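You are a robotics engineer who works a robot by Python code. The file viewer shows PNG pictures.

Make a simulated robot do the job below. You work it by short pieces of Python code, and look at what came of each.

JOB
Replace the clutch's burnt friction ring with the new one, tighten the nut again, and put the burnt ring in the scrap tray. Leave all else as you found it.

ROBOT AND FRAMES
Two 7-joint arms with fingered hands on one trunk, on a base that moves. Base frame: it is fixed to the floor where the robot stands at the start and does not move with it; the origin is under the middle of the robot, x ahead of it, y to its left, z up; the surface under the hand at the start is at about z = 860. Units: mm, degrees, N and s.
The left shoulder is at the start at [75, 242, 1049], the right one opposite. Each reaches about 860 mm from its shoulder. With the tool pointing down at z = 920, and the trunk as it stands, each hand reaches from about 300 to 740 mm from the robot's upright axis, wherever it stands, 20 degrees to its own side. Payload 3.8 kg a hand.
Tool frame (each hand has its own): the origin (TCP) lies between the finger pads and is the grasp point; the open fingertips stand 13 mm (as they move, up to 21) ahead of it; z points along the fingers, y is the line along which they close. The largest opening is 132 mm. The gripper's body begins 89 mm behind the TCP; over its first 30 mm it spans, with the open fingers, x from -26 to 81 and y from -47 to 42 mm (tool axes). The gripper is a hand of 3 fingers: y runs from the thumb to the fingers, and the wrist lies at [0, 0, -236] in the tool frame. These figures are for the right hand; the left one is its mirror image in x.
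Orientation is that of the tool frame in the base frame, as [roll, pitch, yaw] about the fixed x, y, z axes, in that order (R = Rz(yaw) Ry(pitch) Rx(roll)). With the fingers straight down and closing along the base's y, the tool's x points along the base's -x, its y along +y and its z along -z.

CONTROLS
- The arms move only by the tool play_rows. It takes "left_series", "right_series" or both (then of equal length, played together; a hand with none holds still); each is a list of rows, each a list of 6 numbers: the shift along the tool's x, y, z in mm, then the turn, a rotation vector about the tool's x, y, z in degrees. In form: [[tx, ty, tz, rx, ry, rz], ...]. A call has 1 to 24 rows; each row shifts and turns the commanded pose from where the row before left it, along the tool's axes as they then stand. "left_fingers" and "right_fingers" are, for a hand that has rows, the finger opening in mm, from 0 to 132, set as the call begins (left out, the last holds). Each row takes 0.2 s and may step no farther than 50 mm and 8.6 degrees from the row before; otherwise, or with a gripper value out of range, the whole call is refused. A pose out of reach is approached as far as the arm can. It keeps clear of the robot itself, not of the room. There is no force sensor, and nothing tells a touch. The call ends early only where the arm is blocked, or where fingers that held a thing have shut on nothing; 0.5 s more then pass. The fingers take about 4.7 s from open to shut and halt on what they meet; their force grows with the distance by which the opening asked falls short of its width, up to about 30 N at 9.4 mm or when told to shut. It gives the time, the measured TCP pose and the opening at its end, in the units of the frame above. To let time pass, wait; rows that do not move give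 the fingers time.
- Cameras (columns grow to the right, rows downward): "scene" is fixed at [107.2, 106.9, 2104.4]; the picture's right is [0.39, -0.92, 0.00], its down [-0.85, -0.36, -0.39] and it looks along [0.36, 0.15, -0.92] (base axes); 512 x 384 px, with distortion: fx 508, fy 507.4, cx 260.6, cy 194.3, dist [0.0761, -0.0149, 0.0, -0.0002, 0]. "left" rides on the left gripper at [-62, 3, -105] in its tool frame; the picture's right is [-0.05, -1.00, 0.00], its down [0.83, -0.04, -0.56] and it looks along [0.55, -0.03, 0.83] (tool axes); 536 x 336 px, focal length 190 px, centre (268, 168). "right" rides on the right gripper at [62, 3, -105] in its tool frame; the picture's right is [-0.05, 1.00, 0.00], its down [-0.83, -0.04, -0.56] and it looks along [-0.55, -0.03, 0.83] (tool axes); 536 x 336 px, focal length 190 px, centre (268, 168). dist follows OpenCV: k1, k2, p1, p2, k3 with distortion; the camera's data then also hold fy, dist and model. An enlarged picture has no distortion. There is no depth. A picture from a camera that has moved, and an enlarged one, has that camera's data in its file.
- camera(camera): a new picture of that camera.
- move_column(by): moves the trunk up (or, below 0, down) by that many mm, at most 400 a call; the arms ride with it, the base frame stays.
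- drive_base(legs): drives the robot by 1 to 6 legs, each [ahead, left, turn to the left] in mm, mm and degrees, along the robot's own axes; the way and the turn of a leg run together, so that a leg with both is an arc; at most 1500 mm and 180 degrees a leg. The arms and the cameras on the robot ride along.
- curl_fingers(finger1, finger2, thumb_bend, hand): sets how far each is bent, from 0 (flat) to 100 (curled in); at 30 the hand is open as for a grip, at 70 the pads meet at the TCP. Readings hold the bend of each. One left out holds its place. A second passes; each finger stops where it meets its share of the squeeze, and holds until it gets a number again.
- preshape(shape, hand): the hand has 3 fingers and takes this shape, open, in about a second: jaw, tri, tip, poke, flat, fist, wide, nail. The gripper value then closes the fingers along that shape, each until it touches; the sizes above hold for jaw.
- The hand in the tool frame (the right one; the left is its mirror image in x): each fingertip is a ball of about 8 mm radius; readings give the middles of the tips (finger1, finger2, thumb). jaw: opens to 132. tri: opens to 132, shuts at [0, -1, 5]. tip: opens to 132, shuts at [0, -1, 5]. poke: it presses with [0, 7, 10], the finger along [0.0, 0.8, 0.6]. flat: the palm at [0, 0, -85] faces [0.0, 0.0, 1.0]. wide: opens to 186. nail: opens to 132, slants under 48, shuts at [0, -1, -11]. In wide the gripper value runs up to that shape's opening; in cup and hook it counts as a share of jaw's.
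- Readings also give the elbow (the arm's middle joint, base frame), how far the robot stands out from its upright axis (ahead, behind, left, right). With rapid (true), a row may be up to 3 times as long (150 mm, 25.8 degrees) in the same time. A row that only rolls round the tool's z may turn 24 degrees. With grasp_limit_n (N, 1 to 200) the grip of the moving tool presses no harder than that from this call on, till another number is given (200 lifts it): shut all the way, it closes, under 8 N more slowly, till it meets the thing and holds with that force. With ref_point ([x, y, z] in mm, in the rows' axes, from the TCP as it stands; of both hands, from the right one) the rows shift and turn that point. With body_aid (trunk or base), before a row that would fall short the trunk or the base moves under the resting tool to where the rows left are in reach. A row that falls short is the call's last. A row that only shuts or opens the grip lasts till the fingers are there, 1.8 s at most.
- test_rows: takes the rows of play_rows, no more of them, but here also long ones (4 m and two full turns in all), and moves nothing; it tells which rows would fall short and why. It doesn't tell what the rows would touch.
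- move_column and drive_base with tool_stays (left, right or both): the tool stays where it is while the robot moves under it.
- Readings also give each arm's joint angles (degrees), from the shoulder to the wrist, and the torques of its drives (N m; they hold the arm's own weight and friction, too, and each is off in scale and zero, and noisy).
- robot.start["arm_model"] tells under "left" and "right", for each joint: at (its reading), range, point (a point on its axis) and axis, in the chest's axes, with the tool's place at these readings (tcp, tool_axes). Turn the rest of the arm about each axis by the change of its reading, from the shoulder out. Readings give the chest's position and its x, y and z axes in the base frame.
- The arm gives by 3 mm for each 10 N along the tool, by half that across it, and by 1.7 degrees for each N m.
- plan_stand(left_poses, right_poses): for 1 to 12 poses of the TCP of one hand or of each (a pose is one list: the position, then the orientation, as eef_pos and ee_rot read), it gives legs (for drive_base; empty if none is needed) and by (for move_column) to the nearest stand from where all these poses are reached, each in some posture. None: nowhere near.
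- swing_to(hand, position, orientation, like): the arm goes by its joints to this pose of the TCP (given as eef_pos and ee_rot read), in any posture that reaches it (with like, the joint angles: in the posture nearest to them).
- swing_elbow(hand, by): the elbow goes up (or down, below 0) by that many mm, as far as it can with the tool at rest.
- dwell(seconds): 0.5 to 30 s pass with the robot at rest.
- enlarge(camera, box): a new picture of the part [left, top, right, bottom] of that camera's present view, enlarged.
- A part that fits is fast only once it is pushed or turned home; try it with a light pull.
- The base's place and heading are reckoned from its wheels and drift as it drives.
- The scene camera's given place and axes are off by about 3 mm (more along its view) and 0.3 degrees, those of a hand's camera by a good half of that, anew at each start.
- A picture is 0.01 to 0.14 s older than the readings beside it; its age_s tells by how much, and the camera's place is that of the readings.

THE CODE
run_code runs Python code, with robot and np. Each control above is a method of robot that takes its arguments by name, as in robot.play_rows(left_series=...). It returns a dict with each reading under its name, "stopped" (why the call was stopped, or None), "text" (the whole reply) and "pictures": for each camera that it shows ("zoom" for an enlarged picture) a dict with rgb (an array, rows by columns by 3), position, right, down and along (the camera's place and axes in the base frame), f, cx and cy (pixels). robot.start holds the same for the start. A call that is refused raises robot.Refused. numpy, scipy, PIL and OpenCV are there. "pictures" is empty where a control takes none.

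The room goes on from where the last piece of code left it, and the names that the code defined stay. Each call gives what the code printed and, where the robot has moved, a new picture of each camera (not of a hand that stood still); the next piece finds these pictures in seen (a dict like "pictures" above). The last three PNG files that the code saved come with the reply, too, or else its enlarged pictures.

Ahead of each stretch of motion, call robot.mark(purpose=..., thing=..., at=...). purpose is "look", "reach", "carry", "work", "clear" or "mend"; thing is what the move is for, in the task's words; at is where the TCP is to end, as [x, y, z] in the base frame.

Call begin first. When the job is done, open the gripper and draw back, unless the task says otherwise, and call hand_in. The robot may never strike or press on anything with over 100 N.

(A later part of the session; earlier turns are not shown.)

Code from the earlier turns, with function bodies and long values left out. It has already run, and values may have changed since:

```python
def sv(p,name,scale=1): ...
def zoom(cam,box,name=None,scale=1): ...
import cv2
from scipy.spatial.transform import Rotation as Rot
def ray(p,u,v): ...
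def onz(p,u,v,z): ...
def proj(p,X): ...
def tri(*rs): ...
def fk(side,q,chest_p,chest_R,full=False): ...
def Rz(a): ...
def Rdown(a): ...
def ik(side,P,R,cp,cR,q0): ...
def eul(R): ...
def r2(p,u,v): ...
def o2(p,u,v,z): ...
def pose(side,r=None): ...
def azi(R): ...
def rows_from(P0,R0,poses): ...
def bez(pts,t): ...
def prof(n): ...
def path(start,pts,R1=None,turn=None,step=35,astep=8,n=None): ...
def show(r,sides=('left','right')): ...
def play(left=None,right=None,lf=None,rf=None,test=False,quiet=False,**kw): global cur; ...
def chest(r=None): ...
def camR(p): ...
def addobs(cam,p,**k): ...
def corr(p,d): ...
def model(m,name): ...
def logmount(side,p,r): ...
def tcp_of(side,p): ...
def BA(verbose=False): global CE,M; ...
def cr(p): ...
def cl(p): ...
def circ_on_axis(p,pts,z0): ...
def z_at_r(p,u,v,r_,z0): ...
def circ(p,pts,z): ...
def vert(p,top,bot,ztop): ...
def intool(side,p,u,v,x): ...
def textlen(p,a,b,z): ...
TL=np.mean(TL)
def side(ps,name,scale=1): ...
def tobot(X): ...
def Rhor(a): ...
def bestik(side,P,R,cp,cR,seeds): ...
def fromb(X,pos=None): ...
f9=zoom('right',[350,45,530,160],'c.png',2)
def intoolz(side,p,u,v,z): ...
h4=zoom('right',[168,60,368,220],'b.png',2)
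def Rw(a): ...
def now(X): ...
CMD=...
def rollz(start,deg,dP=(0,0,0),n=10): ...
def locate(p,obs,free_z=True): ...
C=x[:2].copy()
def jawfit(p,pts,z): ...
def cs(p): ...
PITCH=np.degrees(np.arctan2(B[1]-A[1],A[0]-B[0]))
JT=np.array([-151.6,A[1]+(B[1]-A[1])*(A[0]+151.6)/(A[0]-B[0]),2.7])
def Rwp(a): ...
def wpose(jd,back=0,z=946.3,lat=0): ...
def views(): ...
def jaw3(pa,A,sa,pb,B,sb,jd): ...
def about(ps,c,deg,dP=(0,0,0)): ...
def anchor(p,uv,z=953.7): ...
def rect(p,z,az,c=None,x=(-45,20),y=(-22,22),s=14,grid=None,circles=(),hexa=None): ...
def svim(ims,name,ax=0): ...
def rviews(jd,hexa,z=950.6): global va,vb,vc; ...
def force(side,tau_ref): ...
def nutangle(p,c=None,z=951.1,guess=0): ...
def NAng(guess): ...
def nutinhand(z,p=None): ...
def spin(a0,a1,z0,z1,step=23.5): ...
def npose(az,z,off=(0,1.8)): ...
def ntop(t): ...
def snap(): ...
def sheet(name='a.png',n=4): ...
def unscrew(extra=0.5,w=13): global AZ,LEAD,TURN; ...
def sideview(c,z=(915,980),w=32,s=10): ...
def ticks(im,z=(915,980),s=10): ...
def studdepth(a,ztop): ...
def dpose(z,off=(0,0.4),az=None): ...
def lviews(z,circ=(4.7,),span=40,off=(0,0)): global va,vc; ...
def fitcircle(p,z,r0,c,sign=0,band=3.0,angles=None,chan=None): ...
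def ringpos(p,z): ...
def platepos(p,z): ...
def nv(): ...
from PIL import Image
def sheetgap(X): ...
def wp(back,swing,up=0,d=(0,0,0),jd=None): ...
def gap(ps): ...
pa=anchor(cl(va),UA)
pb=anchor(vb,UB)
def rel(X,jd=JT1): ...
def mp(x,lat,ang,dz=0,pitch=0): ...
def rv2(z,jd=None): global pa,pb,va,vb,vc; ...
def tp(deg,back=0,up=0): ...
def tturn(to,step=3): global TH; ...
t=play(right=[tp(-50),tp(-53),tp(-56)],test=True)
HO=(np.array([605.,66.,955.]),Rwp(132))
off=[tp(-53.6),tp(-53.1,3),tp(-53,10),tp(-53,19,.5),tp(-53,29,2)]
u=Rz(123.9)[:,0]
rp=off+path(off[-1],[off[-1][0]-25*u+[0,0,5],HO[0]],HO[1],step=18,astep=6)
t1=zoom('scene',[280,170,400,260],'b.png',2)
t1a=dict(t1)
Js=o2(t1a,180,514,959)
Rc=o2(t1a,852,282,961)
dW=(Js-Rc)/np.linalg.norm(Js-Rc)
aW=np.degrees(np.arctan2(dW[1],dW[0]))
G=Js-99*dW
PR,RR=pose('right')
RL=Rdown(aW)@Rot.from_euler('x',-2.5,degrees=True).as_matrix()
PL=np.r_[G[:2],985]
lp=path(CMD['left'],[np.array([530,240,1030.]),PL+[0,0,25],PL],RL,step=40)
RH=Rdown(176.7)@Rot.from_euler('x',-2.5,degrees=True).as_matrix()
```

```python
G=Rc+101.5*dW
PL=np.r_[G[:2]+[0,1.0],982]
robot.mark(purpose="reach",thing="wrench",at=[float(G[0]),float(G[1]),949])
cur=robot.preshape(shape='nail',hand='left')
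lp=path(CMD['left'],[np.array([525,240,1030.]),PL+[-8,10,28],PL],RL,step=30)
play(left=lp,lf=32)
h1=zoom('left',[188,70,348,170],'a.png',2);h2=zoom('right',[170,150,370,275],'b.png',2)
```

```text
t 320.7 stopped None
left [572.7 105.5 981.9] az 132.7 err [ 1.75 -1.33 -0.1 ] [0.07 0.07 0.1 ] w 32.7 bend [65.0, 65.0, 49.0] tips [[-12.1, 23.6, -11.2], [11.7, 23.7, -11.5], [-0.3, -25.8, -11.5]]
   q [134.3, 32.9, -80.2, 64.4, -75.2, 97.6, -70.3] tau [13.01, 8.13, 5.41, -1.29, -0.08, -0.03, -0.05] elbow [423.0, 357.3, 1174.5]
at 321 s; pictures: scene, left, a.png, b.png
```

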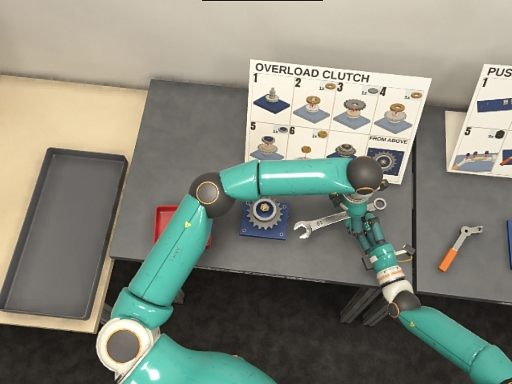

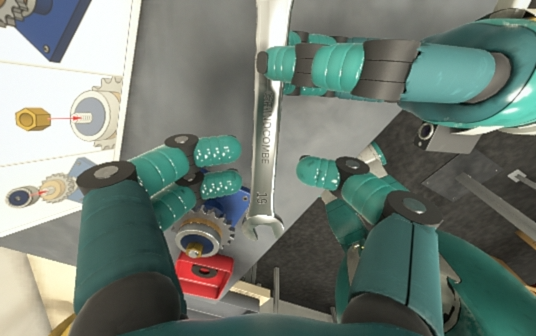

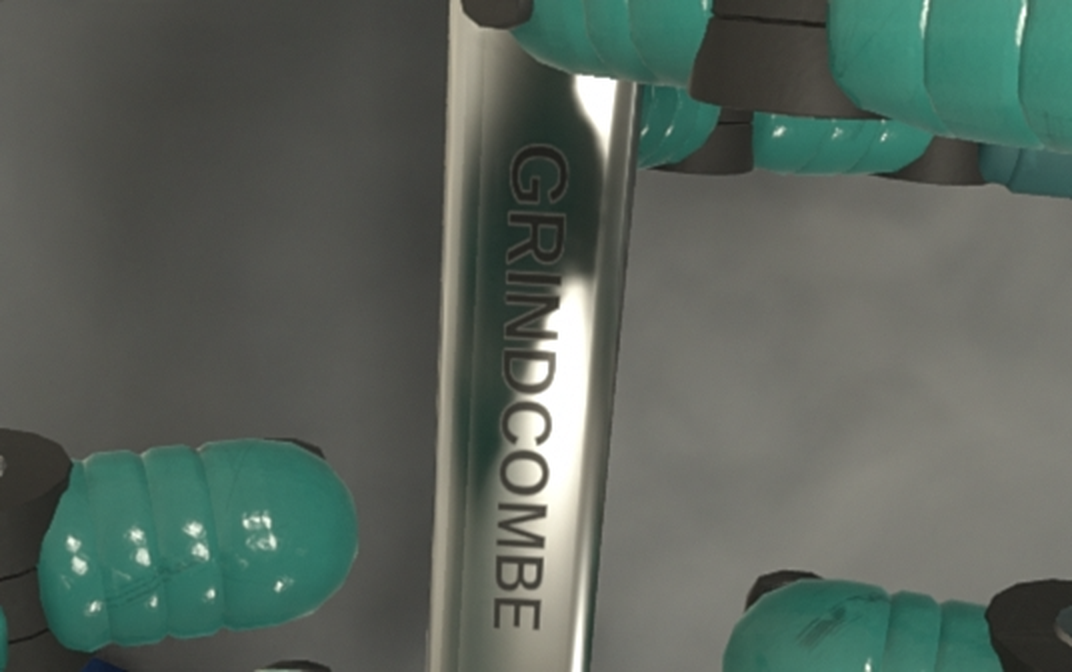

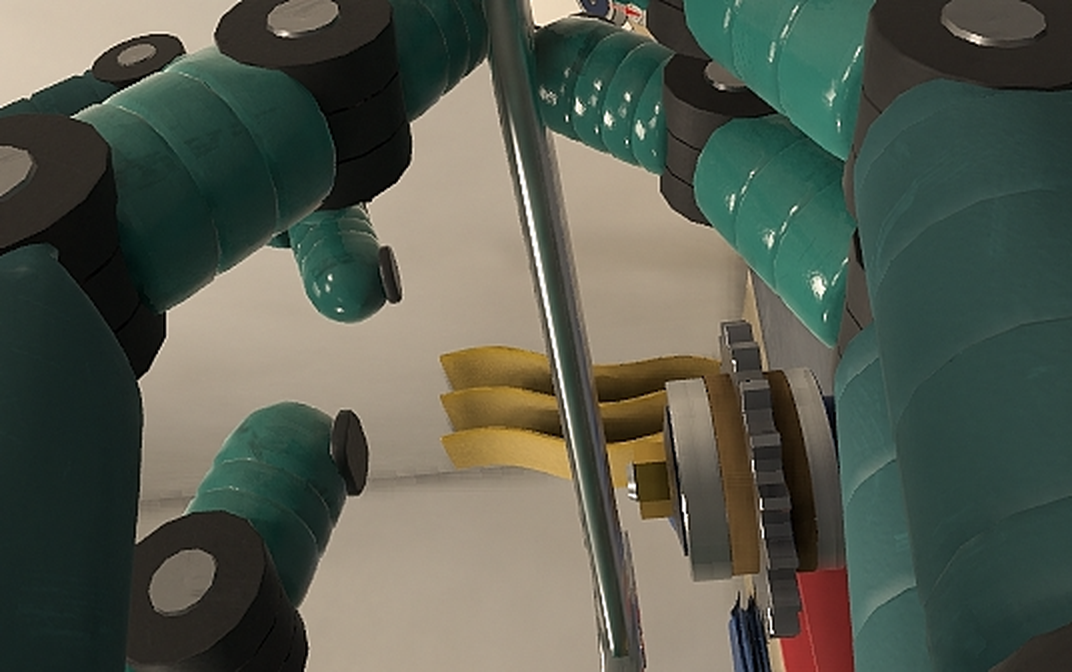

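```python
from scipy.optimize import brentq
zt=brentq(lambda z:textlen(h1,(539,143),(517,631),z)-TL,900,1000);print('top z',zt)
Pl,Rl=tcp_of('left',h1);print(Pl)
for n,uv,dz in [('G',(539,143),0),('E',(517,631),0),('l1',(447,100),-2.2),('r1',(640,100),-2.2),('l2',(428,650),-2.2),('r2',(591,650),-2.2)]:
    X=o2(cl(h1),*uv,zt+dz);print(n,X,Rl.T@(X-Pl))
print(tri(r2(cl(h1),539,143),r2(t1a,645,356)),tri(r2(cl(h1),517,631),r2(t1a,468,415)))
```

```text
top z 959.506760812487
[573.13 104.17 981.64]
G [600.49  79.43 959.51] [-36.76   2.27  22.21]
E [562.74 119.92 959.51] [18.58  2.1  22.28]
l1 [609.11  83.48 957.31] [-39.66  11.24  24.81]
r1 [596.36  70.2  957.31] [-40.74  -7.11  23.99]
l2 [567.3  131.1  957.31] [23.68 12.93 24.97]
r2 [553.75 116.26 957.31] [22.01 -7.08 24.08]
(array([599.24,  79.2 , 953.13]), [1.47, 1.47]) (array([561.27, 119.49, 957.49]), [1.53, 1.53])
at 321 s; pictures: none, as the robot has not moved
```

```python
Sc=Pl+Rl@np.array([1.0,2.5,24.7])
Pt=Sc-RL@np.array([0,-1.0,-10.5])
Pc=CMD['left'][0]+(Pt-Pl)+[0,0,.6];print(Pc)
play(left=path(CMD['left'],[Pc+[0,0,12],Pc],step=12))
h1=zoom('left',[188,110,348,210],'a.png',2);h2=zoom('right',[210,160,350,248],'b.png',2)
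```

```text
[573.96 111.02 947.59]
t 322.0 stopped None
left [574.7 110.6 945.9] az 132.6 err [ 0.74 -0.42 -1.69] [ 0. -0. -0.] w 32.7 bend [65.0, 65.0, 49.0] tips [[-12.1, 23.6, -11.2], [11.7, 23.7, -11.5], [-0.3, -25.8, -11.5]]
   q [131.0, 33.9, -81.1, 67.9, -77.1, 94.3, -69.1] tau [12.84, 6.79, 5.47, -1.3, 0.02, -0.03, -0.07] elbow [433.9, 367.3, 1156.5]
at 322 s; pictures: scene, left, a.png, b.png
```

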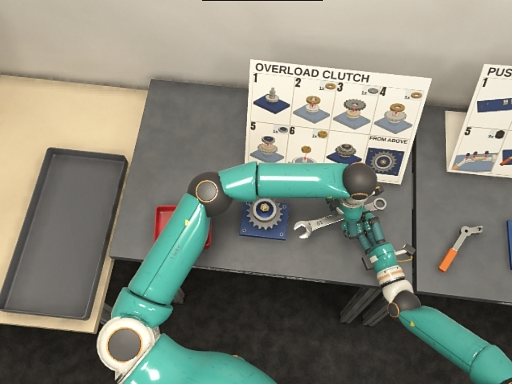

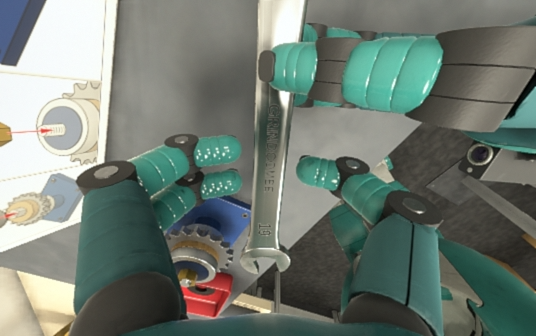

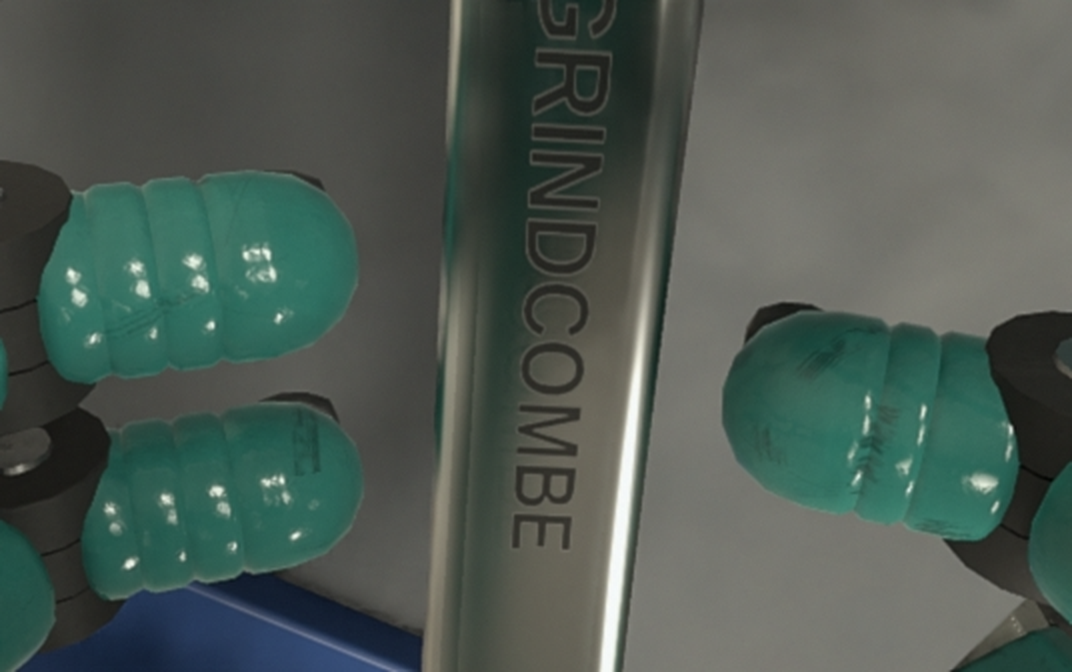

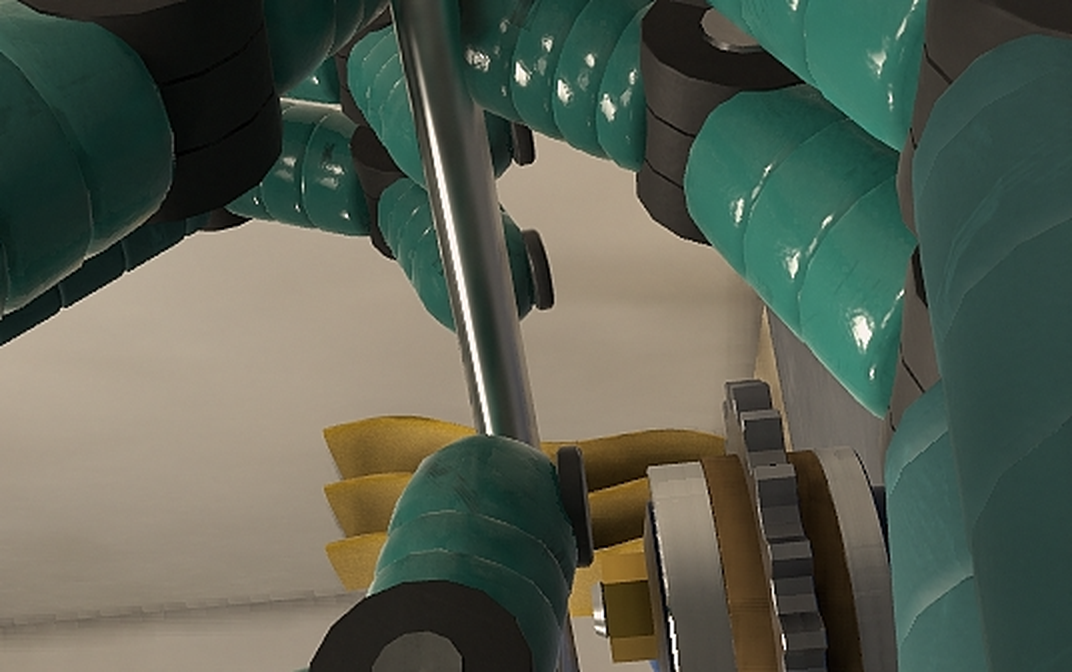

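```python
play([CMD['left']],lf=0,grasp_limit_n=8)
h1=zoom('left',[188,110,348,210],'a.png',2);h2=zoom('right',[210,160,350,248],'b.png',2)
```

```text
t 323.5 stopped None
left [574.9 110.6 945.7] az 132.6 err [ 0.94 -0.42 -1.89] [ 0. -0. -0.] w 16.4 bend [72.0, 71.0, 53.0] tips [[-11.2, 14.6, -10.2], [12.2, 14.9, -11.1], [-0.1, -18.7, -13.0]]
   q [131.0, 33.9, -81.1, 67.9, -77.1, 94.3, -69.2] tau [12.84, 6.39, 5.79, -1.28, 0.07, 0.03, -0.1] elbow [433.5, 366.6, 1157.7]
at 324 s; pictures: scene, left, a.png, b.png
```

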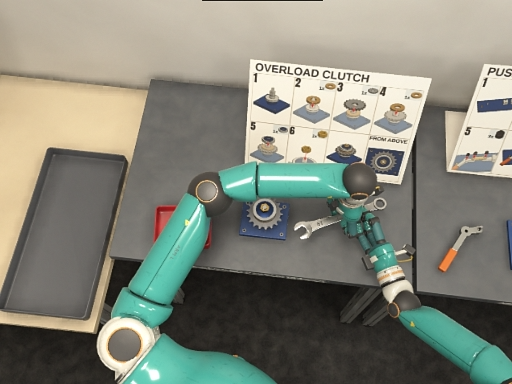

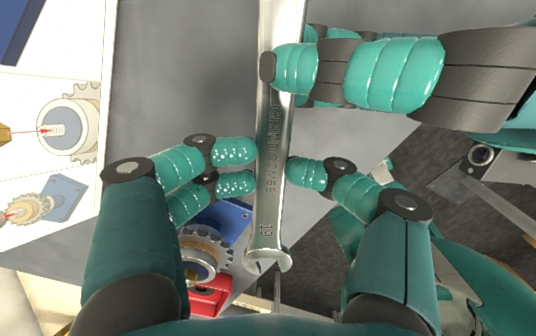

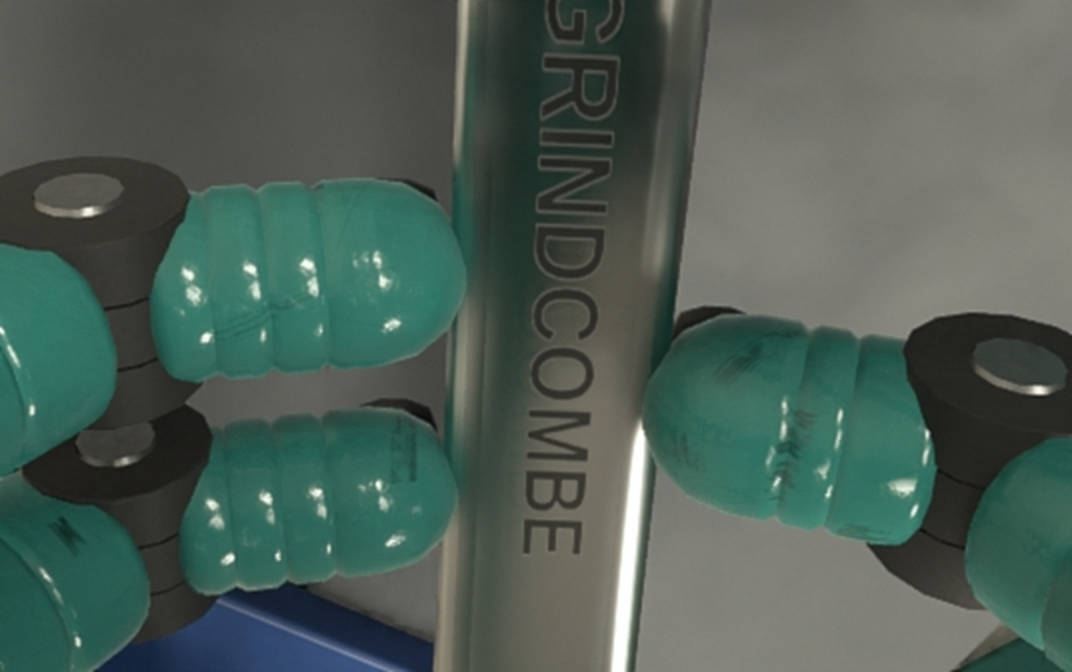

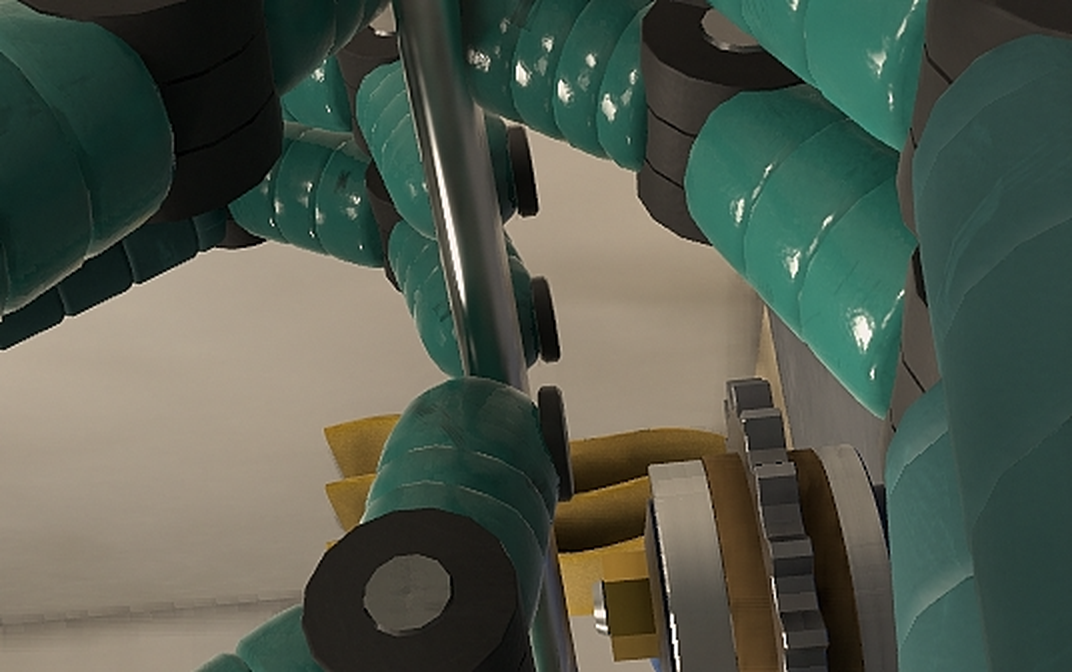

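```python
RB=CMD['right'][0]-95*CMD['right'][1][:,2]+[10,-35,15]
robot.mark(purpose="clear",thing="wrench (right hand lets go)",at=[float(v) for v in RB])
play(right=[CMD['right']],rf=26);show(cur,['left'])
h1=zoom('left',[188,110,348,210],'a.png',2);h2=zoom('right',[210,160,350,248],'b.png',2)
```

```text
STOPPED t: 325.0
left_eef_pos: [574.8, 110.5, 946.0]
left_ee_rot: [177.5, 0.0, 132.6]
left_width: 0.1
left_shape: nail
left_bend: [75.0, 75.0, 87.0]
left_fingertips: [[-12.0, 6.7, -11.1], [12.2, 6.9, -10.6], [0.1, -9.7, -12.0]]
left_joint angles: [131.0, 33.9, -81.1, 67.9, -77.1, 94.3, -69.1]
left_joint torques: [12.93, 7.32, 5.61, -1.05, -0.01, 0.06, -0.06]
left_elbow: [431.2, 369.1, 1158.8]
right_eef_pos: [604.5, 64.5, 955.5]
right_ee_rot: [-89.9, 5.7, -47.8]
right_width: 26.6
right_shape: jaw
right_bend: [62.0, 62.0, 63.0]
right_fingertips: [[11.8, 21.7, 5.5], [-11.5, 21.9, 5.4], [-0.5, -21.8, 3.5]]
right_joint angles: [122.7, 71.4, -118.0, 117.3, -59.4, -41.7, -20.1]
right_joint torques: [10.28, 1.75, 4.71, -0.05, -0.24, -0.83, 0.07]
right_elbow: [298.5, -291.0, 1133.7]
right joints allow a turn about the tool's z of: [360.0, -160.0]
trunk travel left (down, up): [-362.0, 120.0]
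robot x, y, heading: [9.3, 176.6, -5.6]
stands out: [642.0, 280.0, 309.0, 516.0]
chest position: [51.3, 172.6, 1060.7]
chest axes: [[0.8784, -0.086, -0.4701], [0.0975, 0.9952, 0.0], [0.4679, -0.0459, 0.8826]]
stopped in row 1 (left hand): the held thing left the tool; the commanded pose is now the measured one
t 325.0 stopped stopped in row 1 (left hand): the held thing left the tool; the commanded pose is now the measured one
right [604.5  64.5 955.5] az -47.8 err [-0.5 -1.5  0.5] [0.19 0.04 0.19] w 26.6 bend [62.0, 62.0, 63.0] tips [[11.8, 21.7, 5.5], [-11.5, 21.9, 5.4], [-0.5, -21.8, 3.5]]
   q [122.7, 71.4, -118.0, 117.3, -59.4, -41.7, -20.1] tau [10.28, 1.75, 4.71, -0.05, -0.24, -0.83, 0.07] elbow [298.5, -291.0, 1133.7]
t 325.0 stopped stopped in row 1 (left hand): the held thing left the tool; the commanded pose is now the measured one
left [574.8 110.5 946. ] az 132.6 err [ 0.84 -0.52 -1.59] [ 0. -0. -0.] w 0.1 bend [75.0, 75.0, 87.0] tips [[-12.0, 6.7, -11.1], [12.2, 6.9, -10.6], [0.1, -9.7, -12.0]]
   q [131.0, 33.9, -81.1, 67.9, -77.1, 94.3, -69.1] tau [12.93, 7.32, 5.61, -1.05, -0.01, 0.06, -0.06] elbow [431.2, 369.1, 1158.8]
at 325 s; pictures: scene, right, left, a.png, b.png
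```

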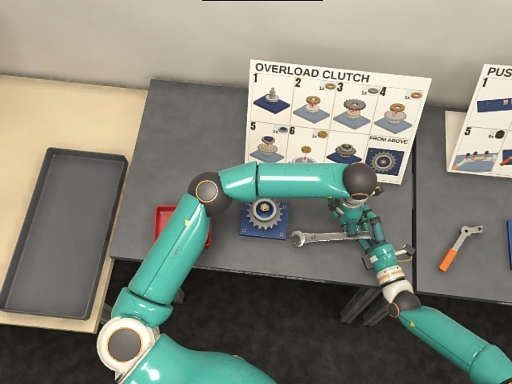

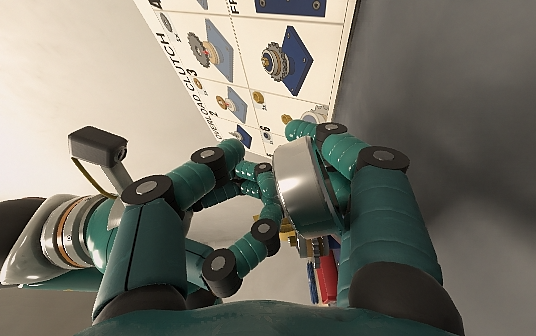

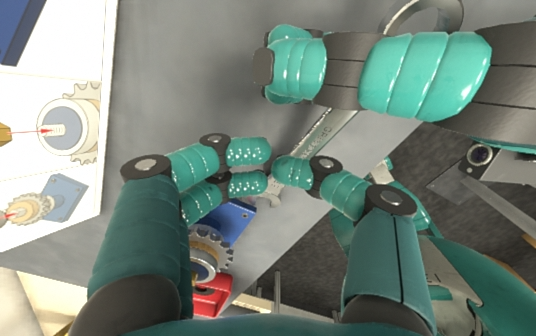

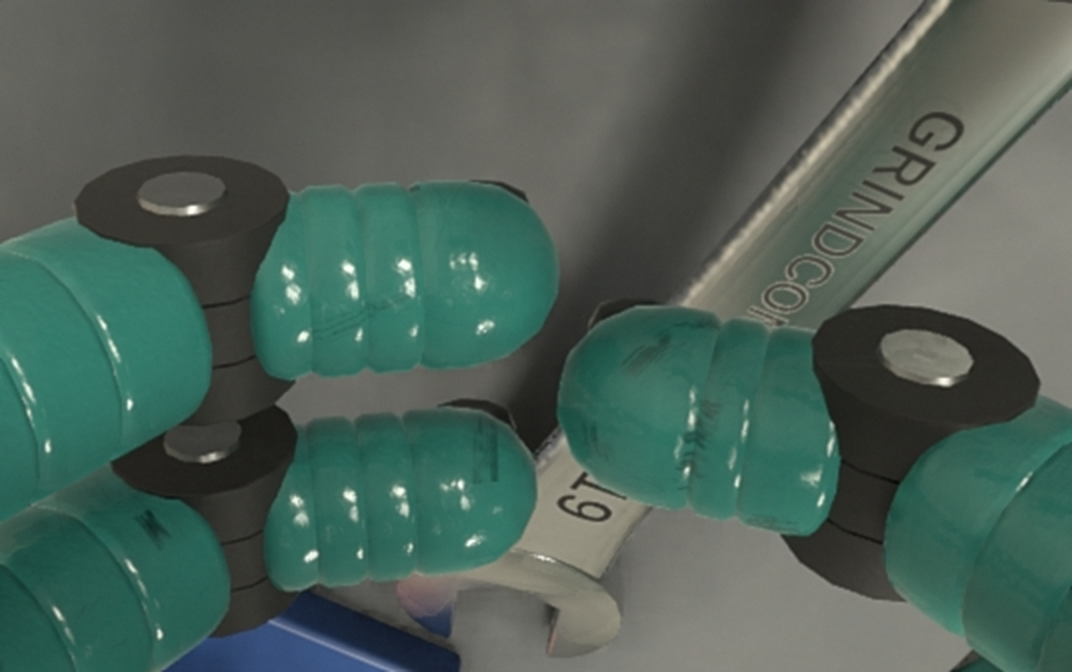

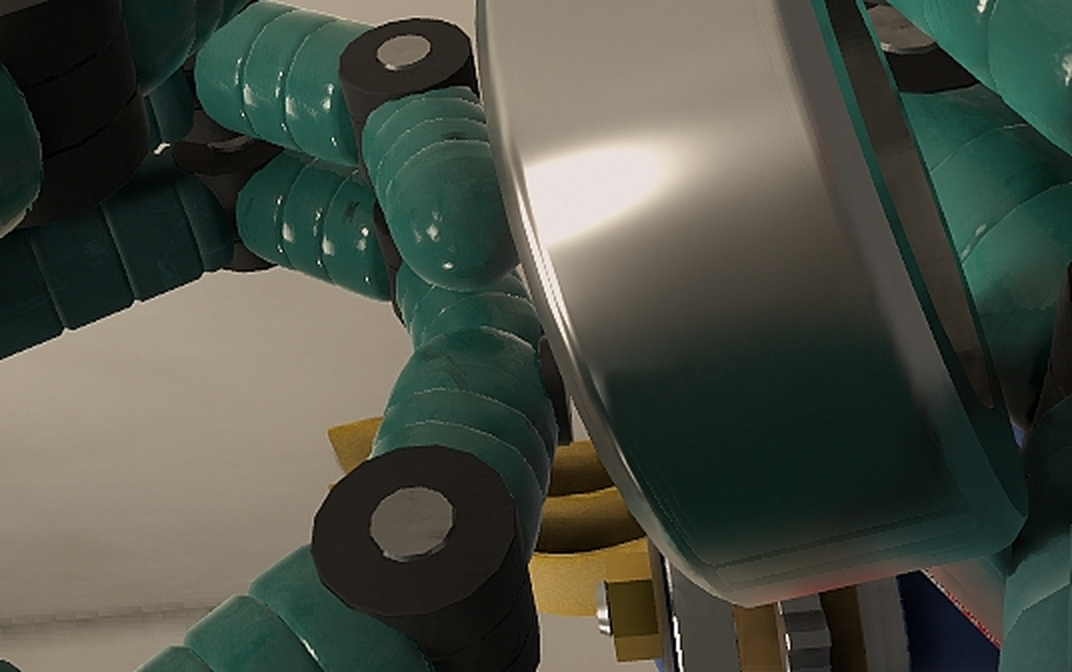

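```python
CMD['left']=pose('left');CMD['right']=pose('right')
m1=zoom('scene',[280,190,410,288],'a.png',2);m2=zoom('left',[236,0,536,215],'b.png',2);m3=zoom('right',[180,90,440,300],'c.png',2)
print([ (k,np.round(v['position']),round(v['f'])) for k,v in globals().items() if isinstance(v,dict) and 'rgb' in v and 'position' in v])
```

```text
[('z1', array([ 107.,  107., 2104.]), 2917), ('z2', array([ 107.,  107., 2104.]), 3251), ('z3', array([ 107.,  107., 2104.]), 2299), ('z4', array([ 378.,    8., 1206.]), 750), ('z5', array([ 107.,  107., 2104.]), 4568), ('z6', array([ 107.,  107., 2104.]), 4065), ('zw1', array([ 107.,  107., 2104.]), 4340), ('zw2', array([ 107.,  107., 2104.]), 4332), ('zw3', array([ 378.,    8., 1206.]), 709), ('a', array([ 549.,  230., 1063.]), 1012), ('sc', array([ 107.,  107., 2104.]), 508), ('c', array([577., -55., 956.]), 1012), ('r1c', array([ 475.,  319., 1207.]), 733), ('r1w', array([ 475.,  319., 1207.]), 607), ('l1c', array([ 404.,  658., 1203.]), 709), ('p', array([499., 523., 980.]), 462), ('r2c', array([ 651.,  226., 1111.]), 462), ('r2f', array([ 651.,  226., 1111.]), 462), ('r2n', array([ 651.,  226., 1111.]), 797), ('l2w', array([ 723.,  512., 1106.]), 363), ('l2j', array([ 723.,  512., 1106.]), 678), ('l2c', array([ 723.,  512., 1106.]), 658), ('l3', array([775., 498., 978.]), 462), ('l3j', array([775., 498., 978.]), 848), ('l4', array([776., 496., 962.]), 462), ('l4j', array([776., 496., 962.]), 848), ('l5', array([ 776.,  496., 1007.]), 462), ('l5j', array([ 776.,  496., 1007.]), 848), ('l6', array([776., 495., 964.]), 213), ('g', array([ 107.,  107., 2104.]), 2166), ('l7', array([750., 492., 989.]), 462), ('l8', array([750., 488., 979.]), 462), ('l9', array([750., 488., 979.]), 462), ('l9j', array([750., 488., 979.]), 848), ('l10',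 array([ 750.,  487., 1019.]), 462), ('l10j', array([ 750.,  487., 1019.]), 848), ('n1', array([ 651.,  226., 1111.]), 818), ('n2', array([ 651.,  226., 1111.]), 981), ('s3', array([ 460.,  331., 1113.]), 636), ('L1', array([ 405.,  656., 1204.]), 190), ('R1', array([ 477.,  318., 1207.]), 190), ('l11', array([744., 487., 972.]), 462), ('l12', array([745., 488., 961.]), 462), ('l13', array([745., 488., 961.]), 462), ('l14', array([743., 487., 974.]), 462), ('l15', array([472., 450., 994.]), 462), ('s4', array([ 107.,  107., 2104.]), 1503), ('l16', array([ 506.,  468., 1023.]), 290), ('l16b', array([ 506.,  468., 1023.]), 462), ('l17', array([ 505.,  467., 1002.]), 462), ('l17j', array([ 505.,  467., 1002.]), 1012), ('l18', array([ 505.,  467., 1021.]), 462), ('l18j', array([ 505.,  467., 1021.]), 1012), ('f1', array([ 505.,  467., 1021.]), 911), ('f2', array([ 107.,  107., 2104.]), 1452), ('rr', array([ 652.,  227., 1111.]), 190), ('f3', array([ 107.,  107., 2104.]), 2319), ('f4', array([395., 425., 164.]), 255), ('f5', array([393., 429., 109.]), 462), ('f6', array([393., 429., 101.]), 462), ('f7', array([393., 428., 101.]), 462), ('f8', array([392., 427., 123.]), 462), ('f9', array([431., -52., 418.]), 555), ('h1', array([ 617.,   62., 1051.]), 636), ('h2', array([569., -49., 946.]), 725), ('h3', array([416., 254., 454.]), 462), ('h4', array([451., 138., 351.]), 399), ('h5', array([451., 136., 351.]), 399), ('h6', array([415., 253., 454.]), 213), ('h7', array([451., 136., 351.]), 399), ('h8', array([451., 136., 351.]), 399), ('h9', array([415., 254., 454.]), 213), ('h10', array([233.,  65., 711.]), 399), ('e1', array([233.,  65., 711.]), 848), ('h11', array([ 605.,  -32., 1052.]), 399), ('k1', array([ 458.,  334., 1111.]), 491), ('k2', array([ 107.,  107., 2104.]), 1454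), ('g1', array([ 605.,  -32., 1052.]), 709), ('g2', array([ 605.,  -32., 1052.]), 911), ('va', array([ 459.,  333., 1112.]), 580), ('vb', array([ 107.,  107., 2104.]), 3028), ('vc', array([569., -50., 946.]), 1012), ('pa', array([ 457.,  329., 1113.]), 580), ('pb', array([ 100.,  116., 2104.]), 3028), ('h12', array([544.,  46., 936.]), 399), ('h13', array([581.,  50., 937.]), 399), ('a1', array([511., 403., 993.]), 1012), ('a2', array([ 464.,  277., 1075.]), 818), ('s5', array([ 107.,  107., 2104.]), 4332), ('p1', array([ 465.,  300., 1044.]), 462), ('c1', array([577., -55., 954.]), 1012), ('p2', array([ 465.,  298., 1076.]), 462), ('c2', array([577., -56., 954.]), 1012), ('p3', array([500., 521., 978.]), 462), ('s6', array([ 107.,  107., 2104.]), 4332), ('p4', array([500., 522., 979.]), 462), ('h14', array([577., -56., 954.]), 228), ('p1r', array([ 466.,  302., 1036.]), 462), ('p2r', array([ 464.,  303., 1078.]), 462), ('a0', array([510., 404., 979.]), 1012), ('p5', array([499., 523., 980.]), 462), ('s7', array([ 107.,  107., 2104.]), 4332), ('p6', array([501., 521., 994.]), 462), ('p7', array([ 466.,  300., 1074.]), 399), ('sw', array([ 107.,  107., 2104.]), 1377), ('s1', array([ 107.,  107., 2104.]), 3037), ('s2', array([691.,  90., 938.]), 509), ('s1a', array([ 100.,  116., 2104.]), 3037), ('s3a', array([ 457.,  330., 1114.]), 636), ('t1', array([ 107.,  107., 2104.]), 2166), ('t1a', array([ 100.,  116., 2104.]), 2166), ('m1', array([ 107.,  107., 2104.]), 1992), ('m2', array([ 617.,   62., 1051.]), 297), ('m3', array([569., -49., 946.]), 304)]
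at 325 s; pictures: a.png, b.png, c.png
```

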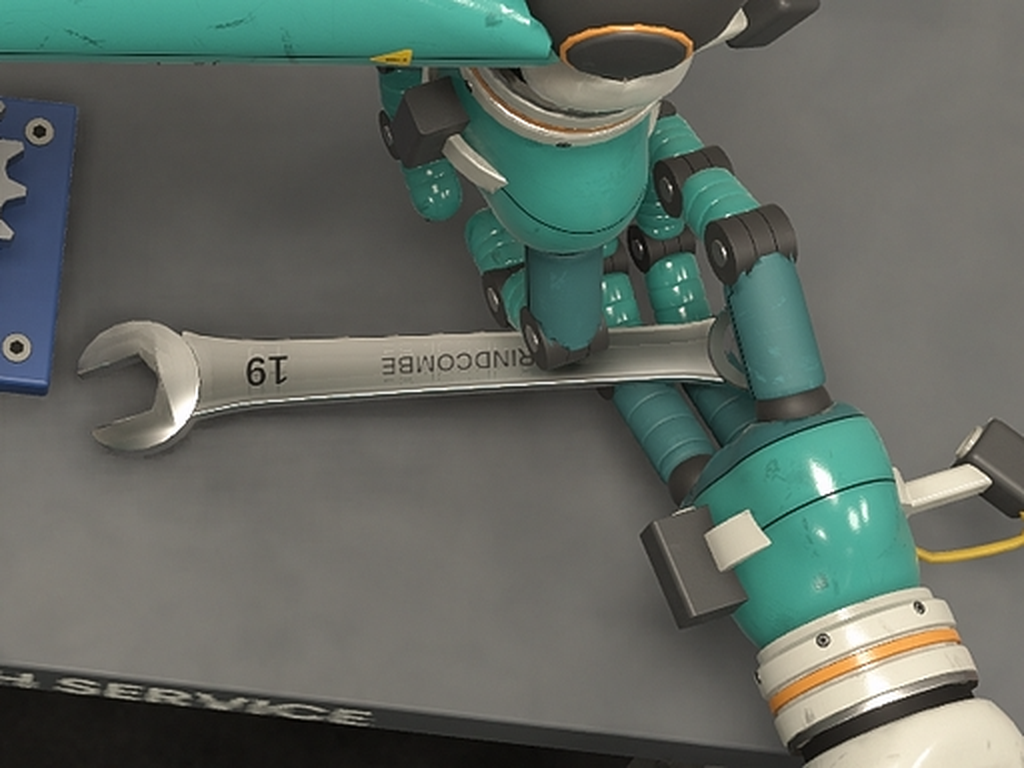

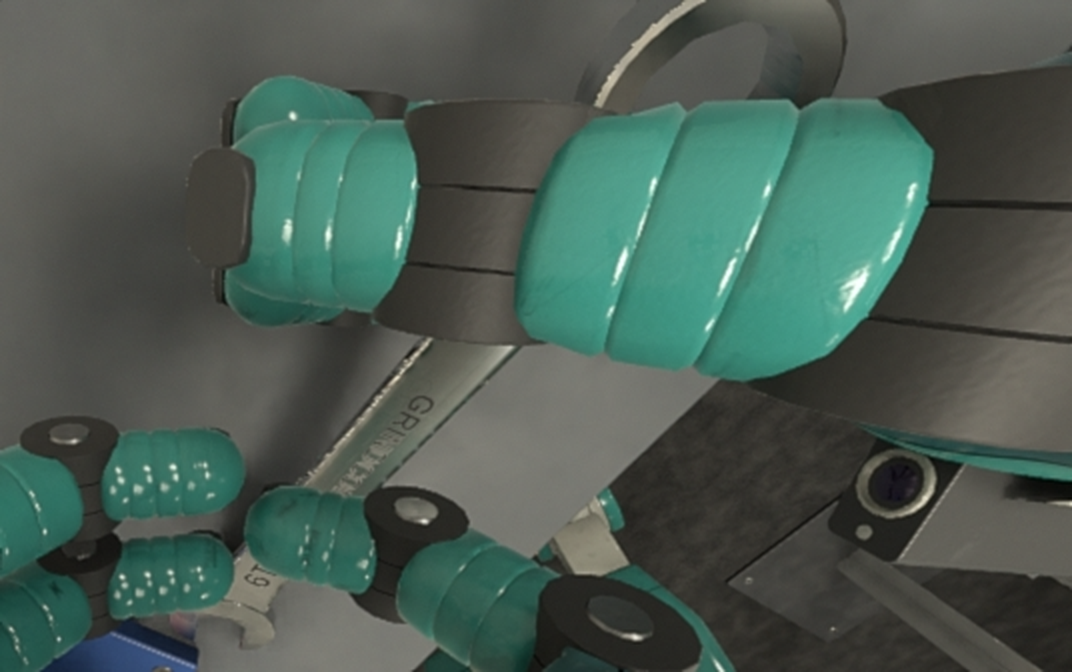

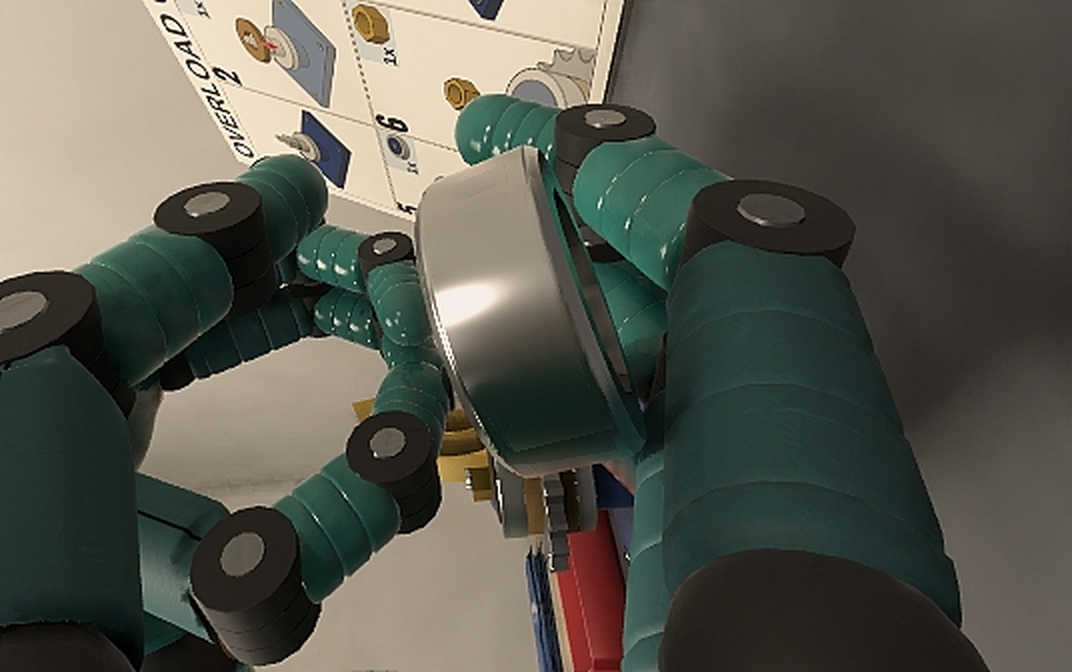

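```python
ims=[]
for k in ['l9','l10','l12','l13','l14','l15','f6','f7','f8','h3','l17','h5']:
    im=np.array(globals()[k]['rgb']).astype(np.uint8).copy();im=cv2.resize(im,(536,336));cv2.putText(im,k,(5,20),0,.7,(255,255,0),2);ims.append(im)
Image.fromarray(np.vstack([np.hstack(ims[i:i+3]) for i in(0,3,6,9)])).save('a.png')
sv(f9,'b.png',2);sv(h4,'c.png',2)
for k in ['l12','l13','l14','l15','f6','f7','f8','h3']:
    P,R=tcp_of('left',globals()[k]);print(k,P,eul(R))
```

```text
l12 [684.43 502.01 856.5 ] [177.90686019503258, -0.044848350314454416, 167.0608945229296]
l13 [685.03 502.42 856.36] [177.8324624686285, -0.008658282331310847, 167.0707384041894]
l14 [682.27 501.23 868.9 ] [177.8446643385209, -0.038735372738015146, 167.05404007953533]
l15 [415.02 425.57 888.8 ] [177.7438548183033, 0.04661153906225746, -155.4074961325999]
f6 [331.83 439.09  -3.21] [177.99325061417585, -0.12411759615024318, 171.47653353851308]
f7 [331.62 437.95  -3.61] [177.9643397162369, -0.035017033223935685, 171.35126727695982]
f8 [331.04 437.45  18.46] [177.65288093151784, -0.0014363865048508408, 171.4896646416213]
h3 [354.11 263.97 349.11] [177.74232287368315, -0.13823434750840258, 171.26879865474467]
at 325 s; pictures: a.png, b.png, c.png
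```

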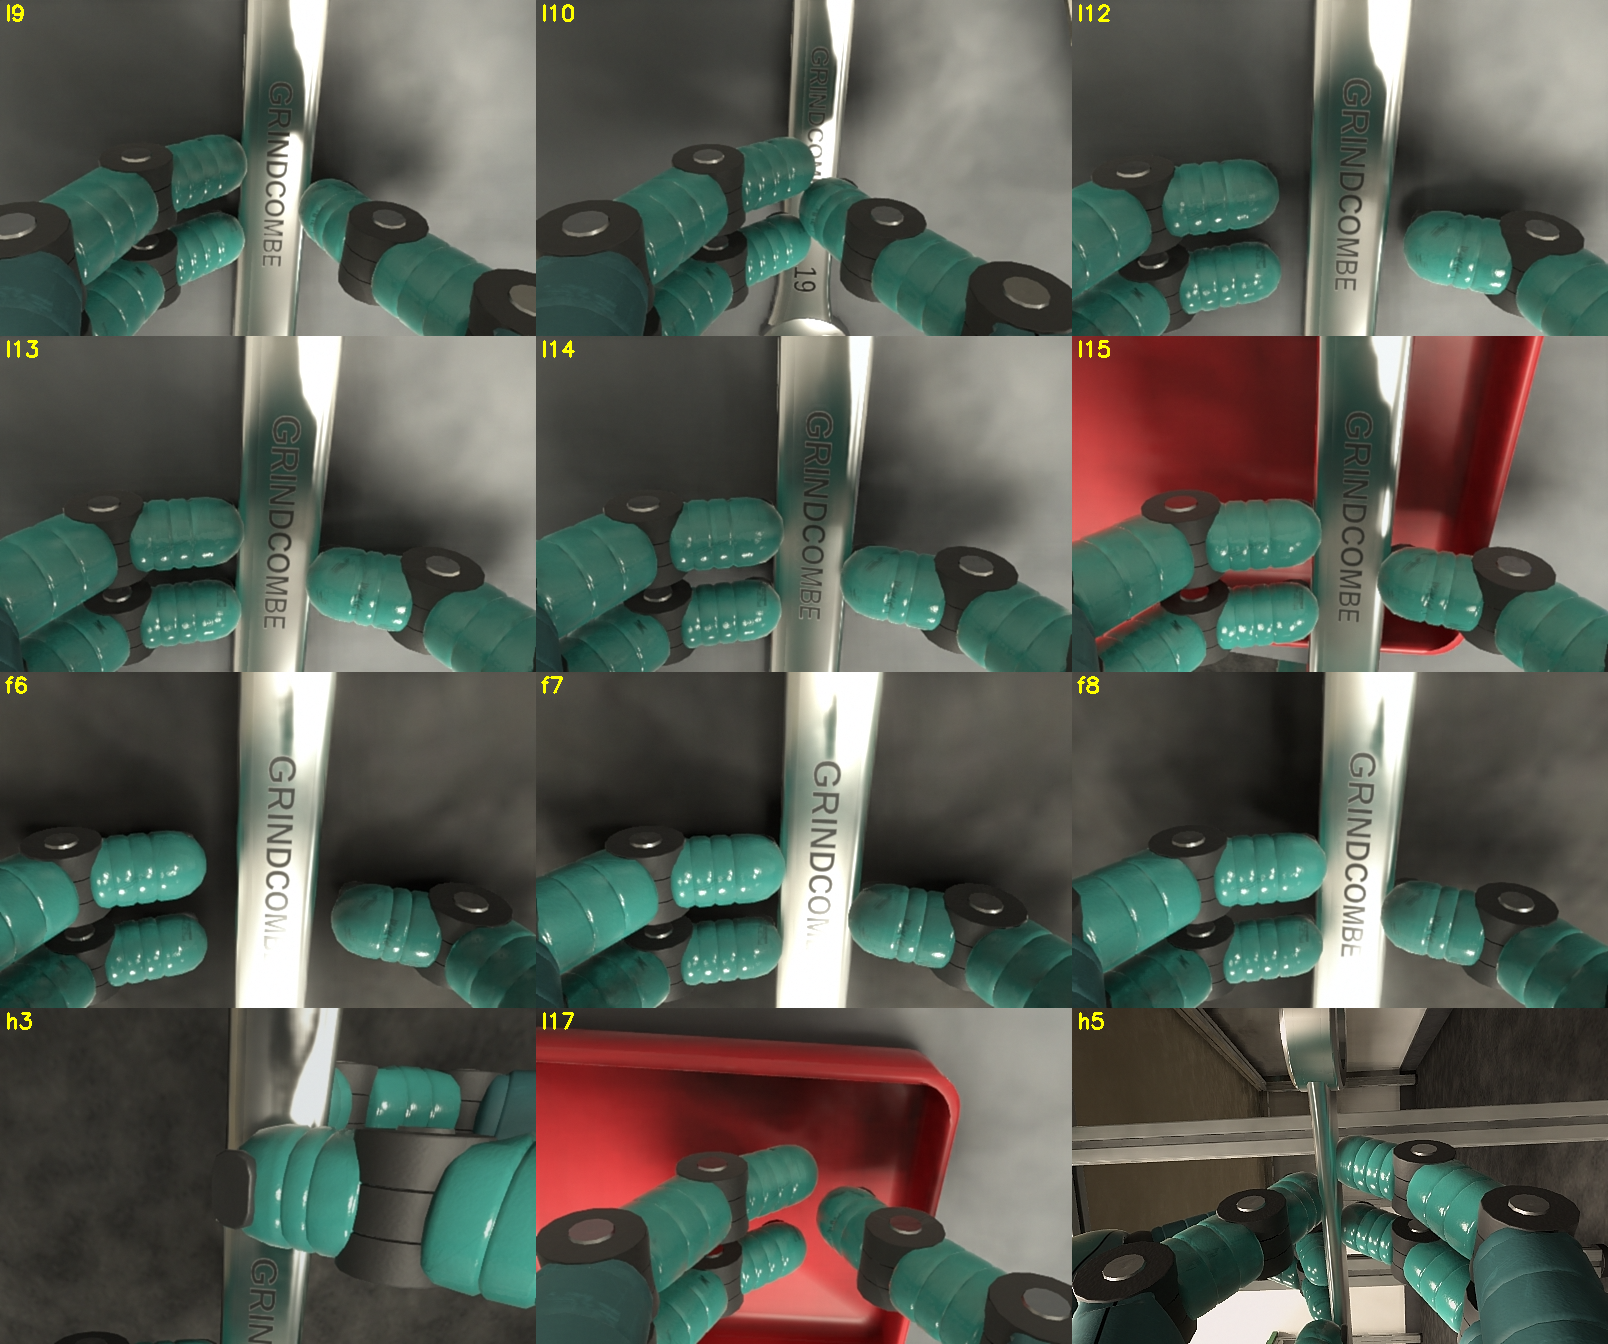

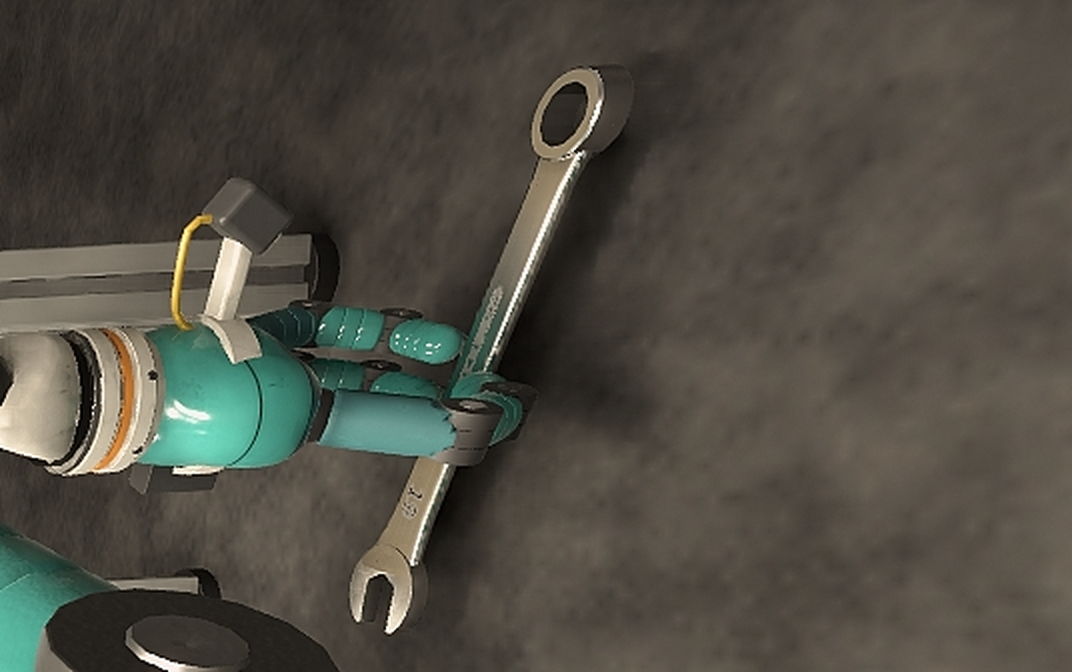

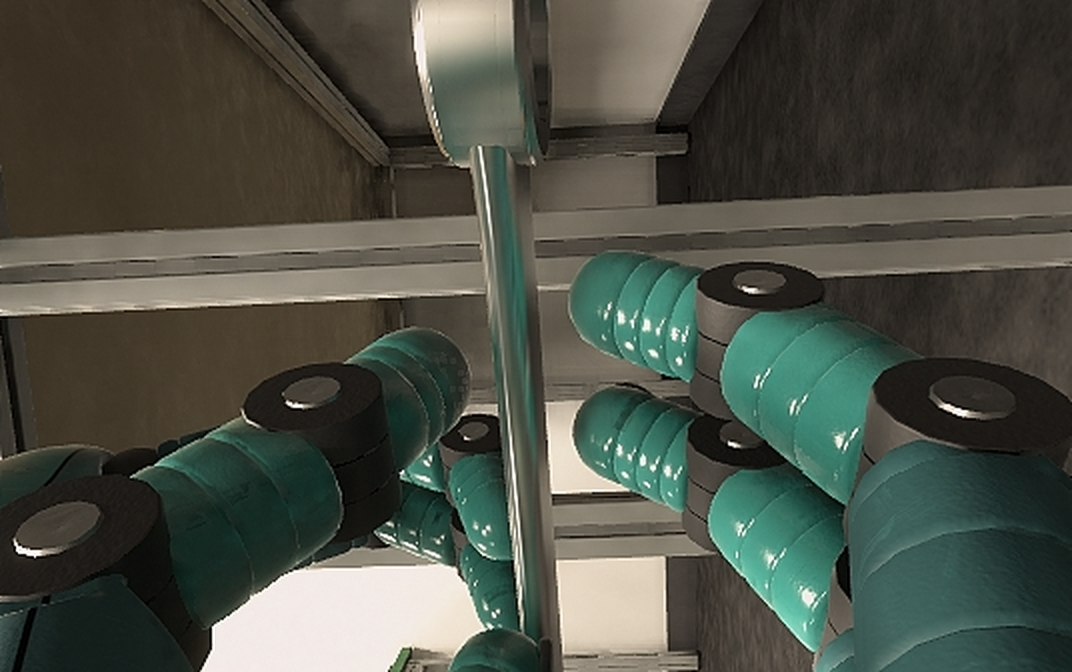

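```python
P0,R0=CMD['right'];Rh=Rhor(132)
piv=np.array([0,74,5.]);Tp=P0+R0@piv;print(Tp)
def rpitch(a,back=0,z=None,s=1):
    R=Rot.from_rotvec(np.radians(-a)*Rh[:,0]).as_matrix()@Rh@Rot.from_euler('z',PITCH*(1-s),degrees=True).as_matrix()
    T=Tp-back*Rh[:,2];T=T if z is None else np.r_[T[:2],z]
    return T-R@piv,R
print(rpitch(50)[1][:,2],rpitch(50)[0])
seq=[rpitch(55*s,15*s,Tp[2]+(877-Tp[2])*min(1,2*s),min(1,3*s)) for s in prof(14)]
play(right=seq,test=True)
LW=(np.array([520,205,1005.]),RL)
play(left=path(CMD['left'],[CMD['left'][0]+[0,5,45],LW[0]],RL),test=True)
```

```text
[603.36  73.39 881.87]
[ 0.48  0.43 -0.77] [643.1  109.17 933.27]
every row is in reach
right fingertips at the last pose, as now bent (base frame): [[633.0, 85.0, 907.0], [616.0, 102.0, 906.0], [651.0, 117.0, 933.0]]
every row is in reach
left fingertips at the last pose, as now bent (base frame): [[533.0, 200.0, 1017.0], [517.0, 217.0, 1017.0], [513.0, 197.0, 1017.0]]
at 325 s; pictures: scene
```

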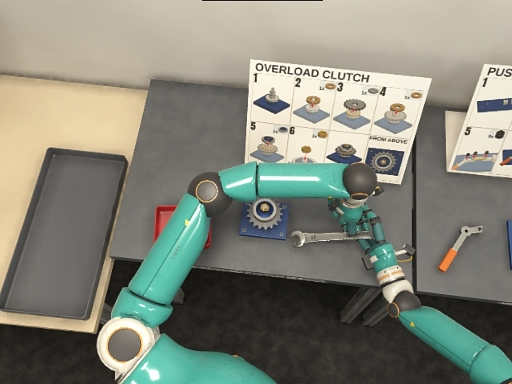

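```python
robot.mark(purpose="mend",thing="wrench (let it down on the bench)",at=[float(v) for v in seq[-1][0]])
play(left=path(CMD['left'],[CMD['left'][0]+[-3,8,45],LW[0]],RL,step=28),lf=32,quiet=True)
play(right=[rpitch(12*s,0,Tp[2],s) for s in prof(19)],rf=132)
m1=zoom('scene',[280,190,410,288],'a.png',2)
```

```text
t 330.6 stopped None
right [611.6  81.  955.8] az -48.1 err [0.44 0.59 0.5 ] [ 0.27 -0.16 -0.1 ] w 131.0 bend [30.0, 30.0, 31.0] tips [[11.7, 74.4, 5.5], [-12.5, 73.7, 5.4], [-0.1, -74.7, 3.2]]
   q [134.8, 68.9, -123.7, 117.7, -42.1, -30.7, -32.3] tau [11.99, 1.11, 4.6, -1.74, -0.2, -0.6, 0.01] elbow [299.3, -268.7, 1177.6]
at 331 s; pictures: scene, right, left, a.png
```

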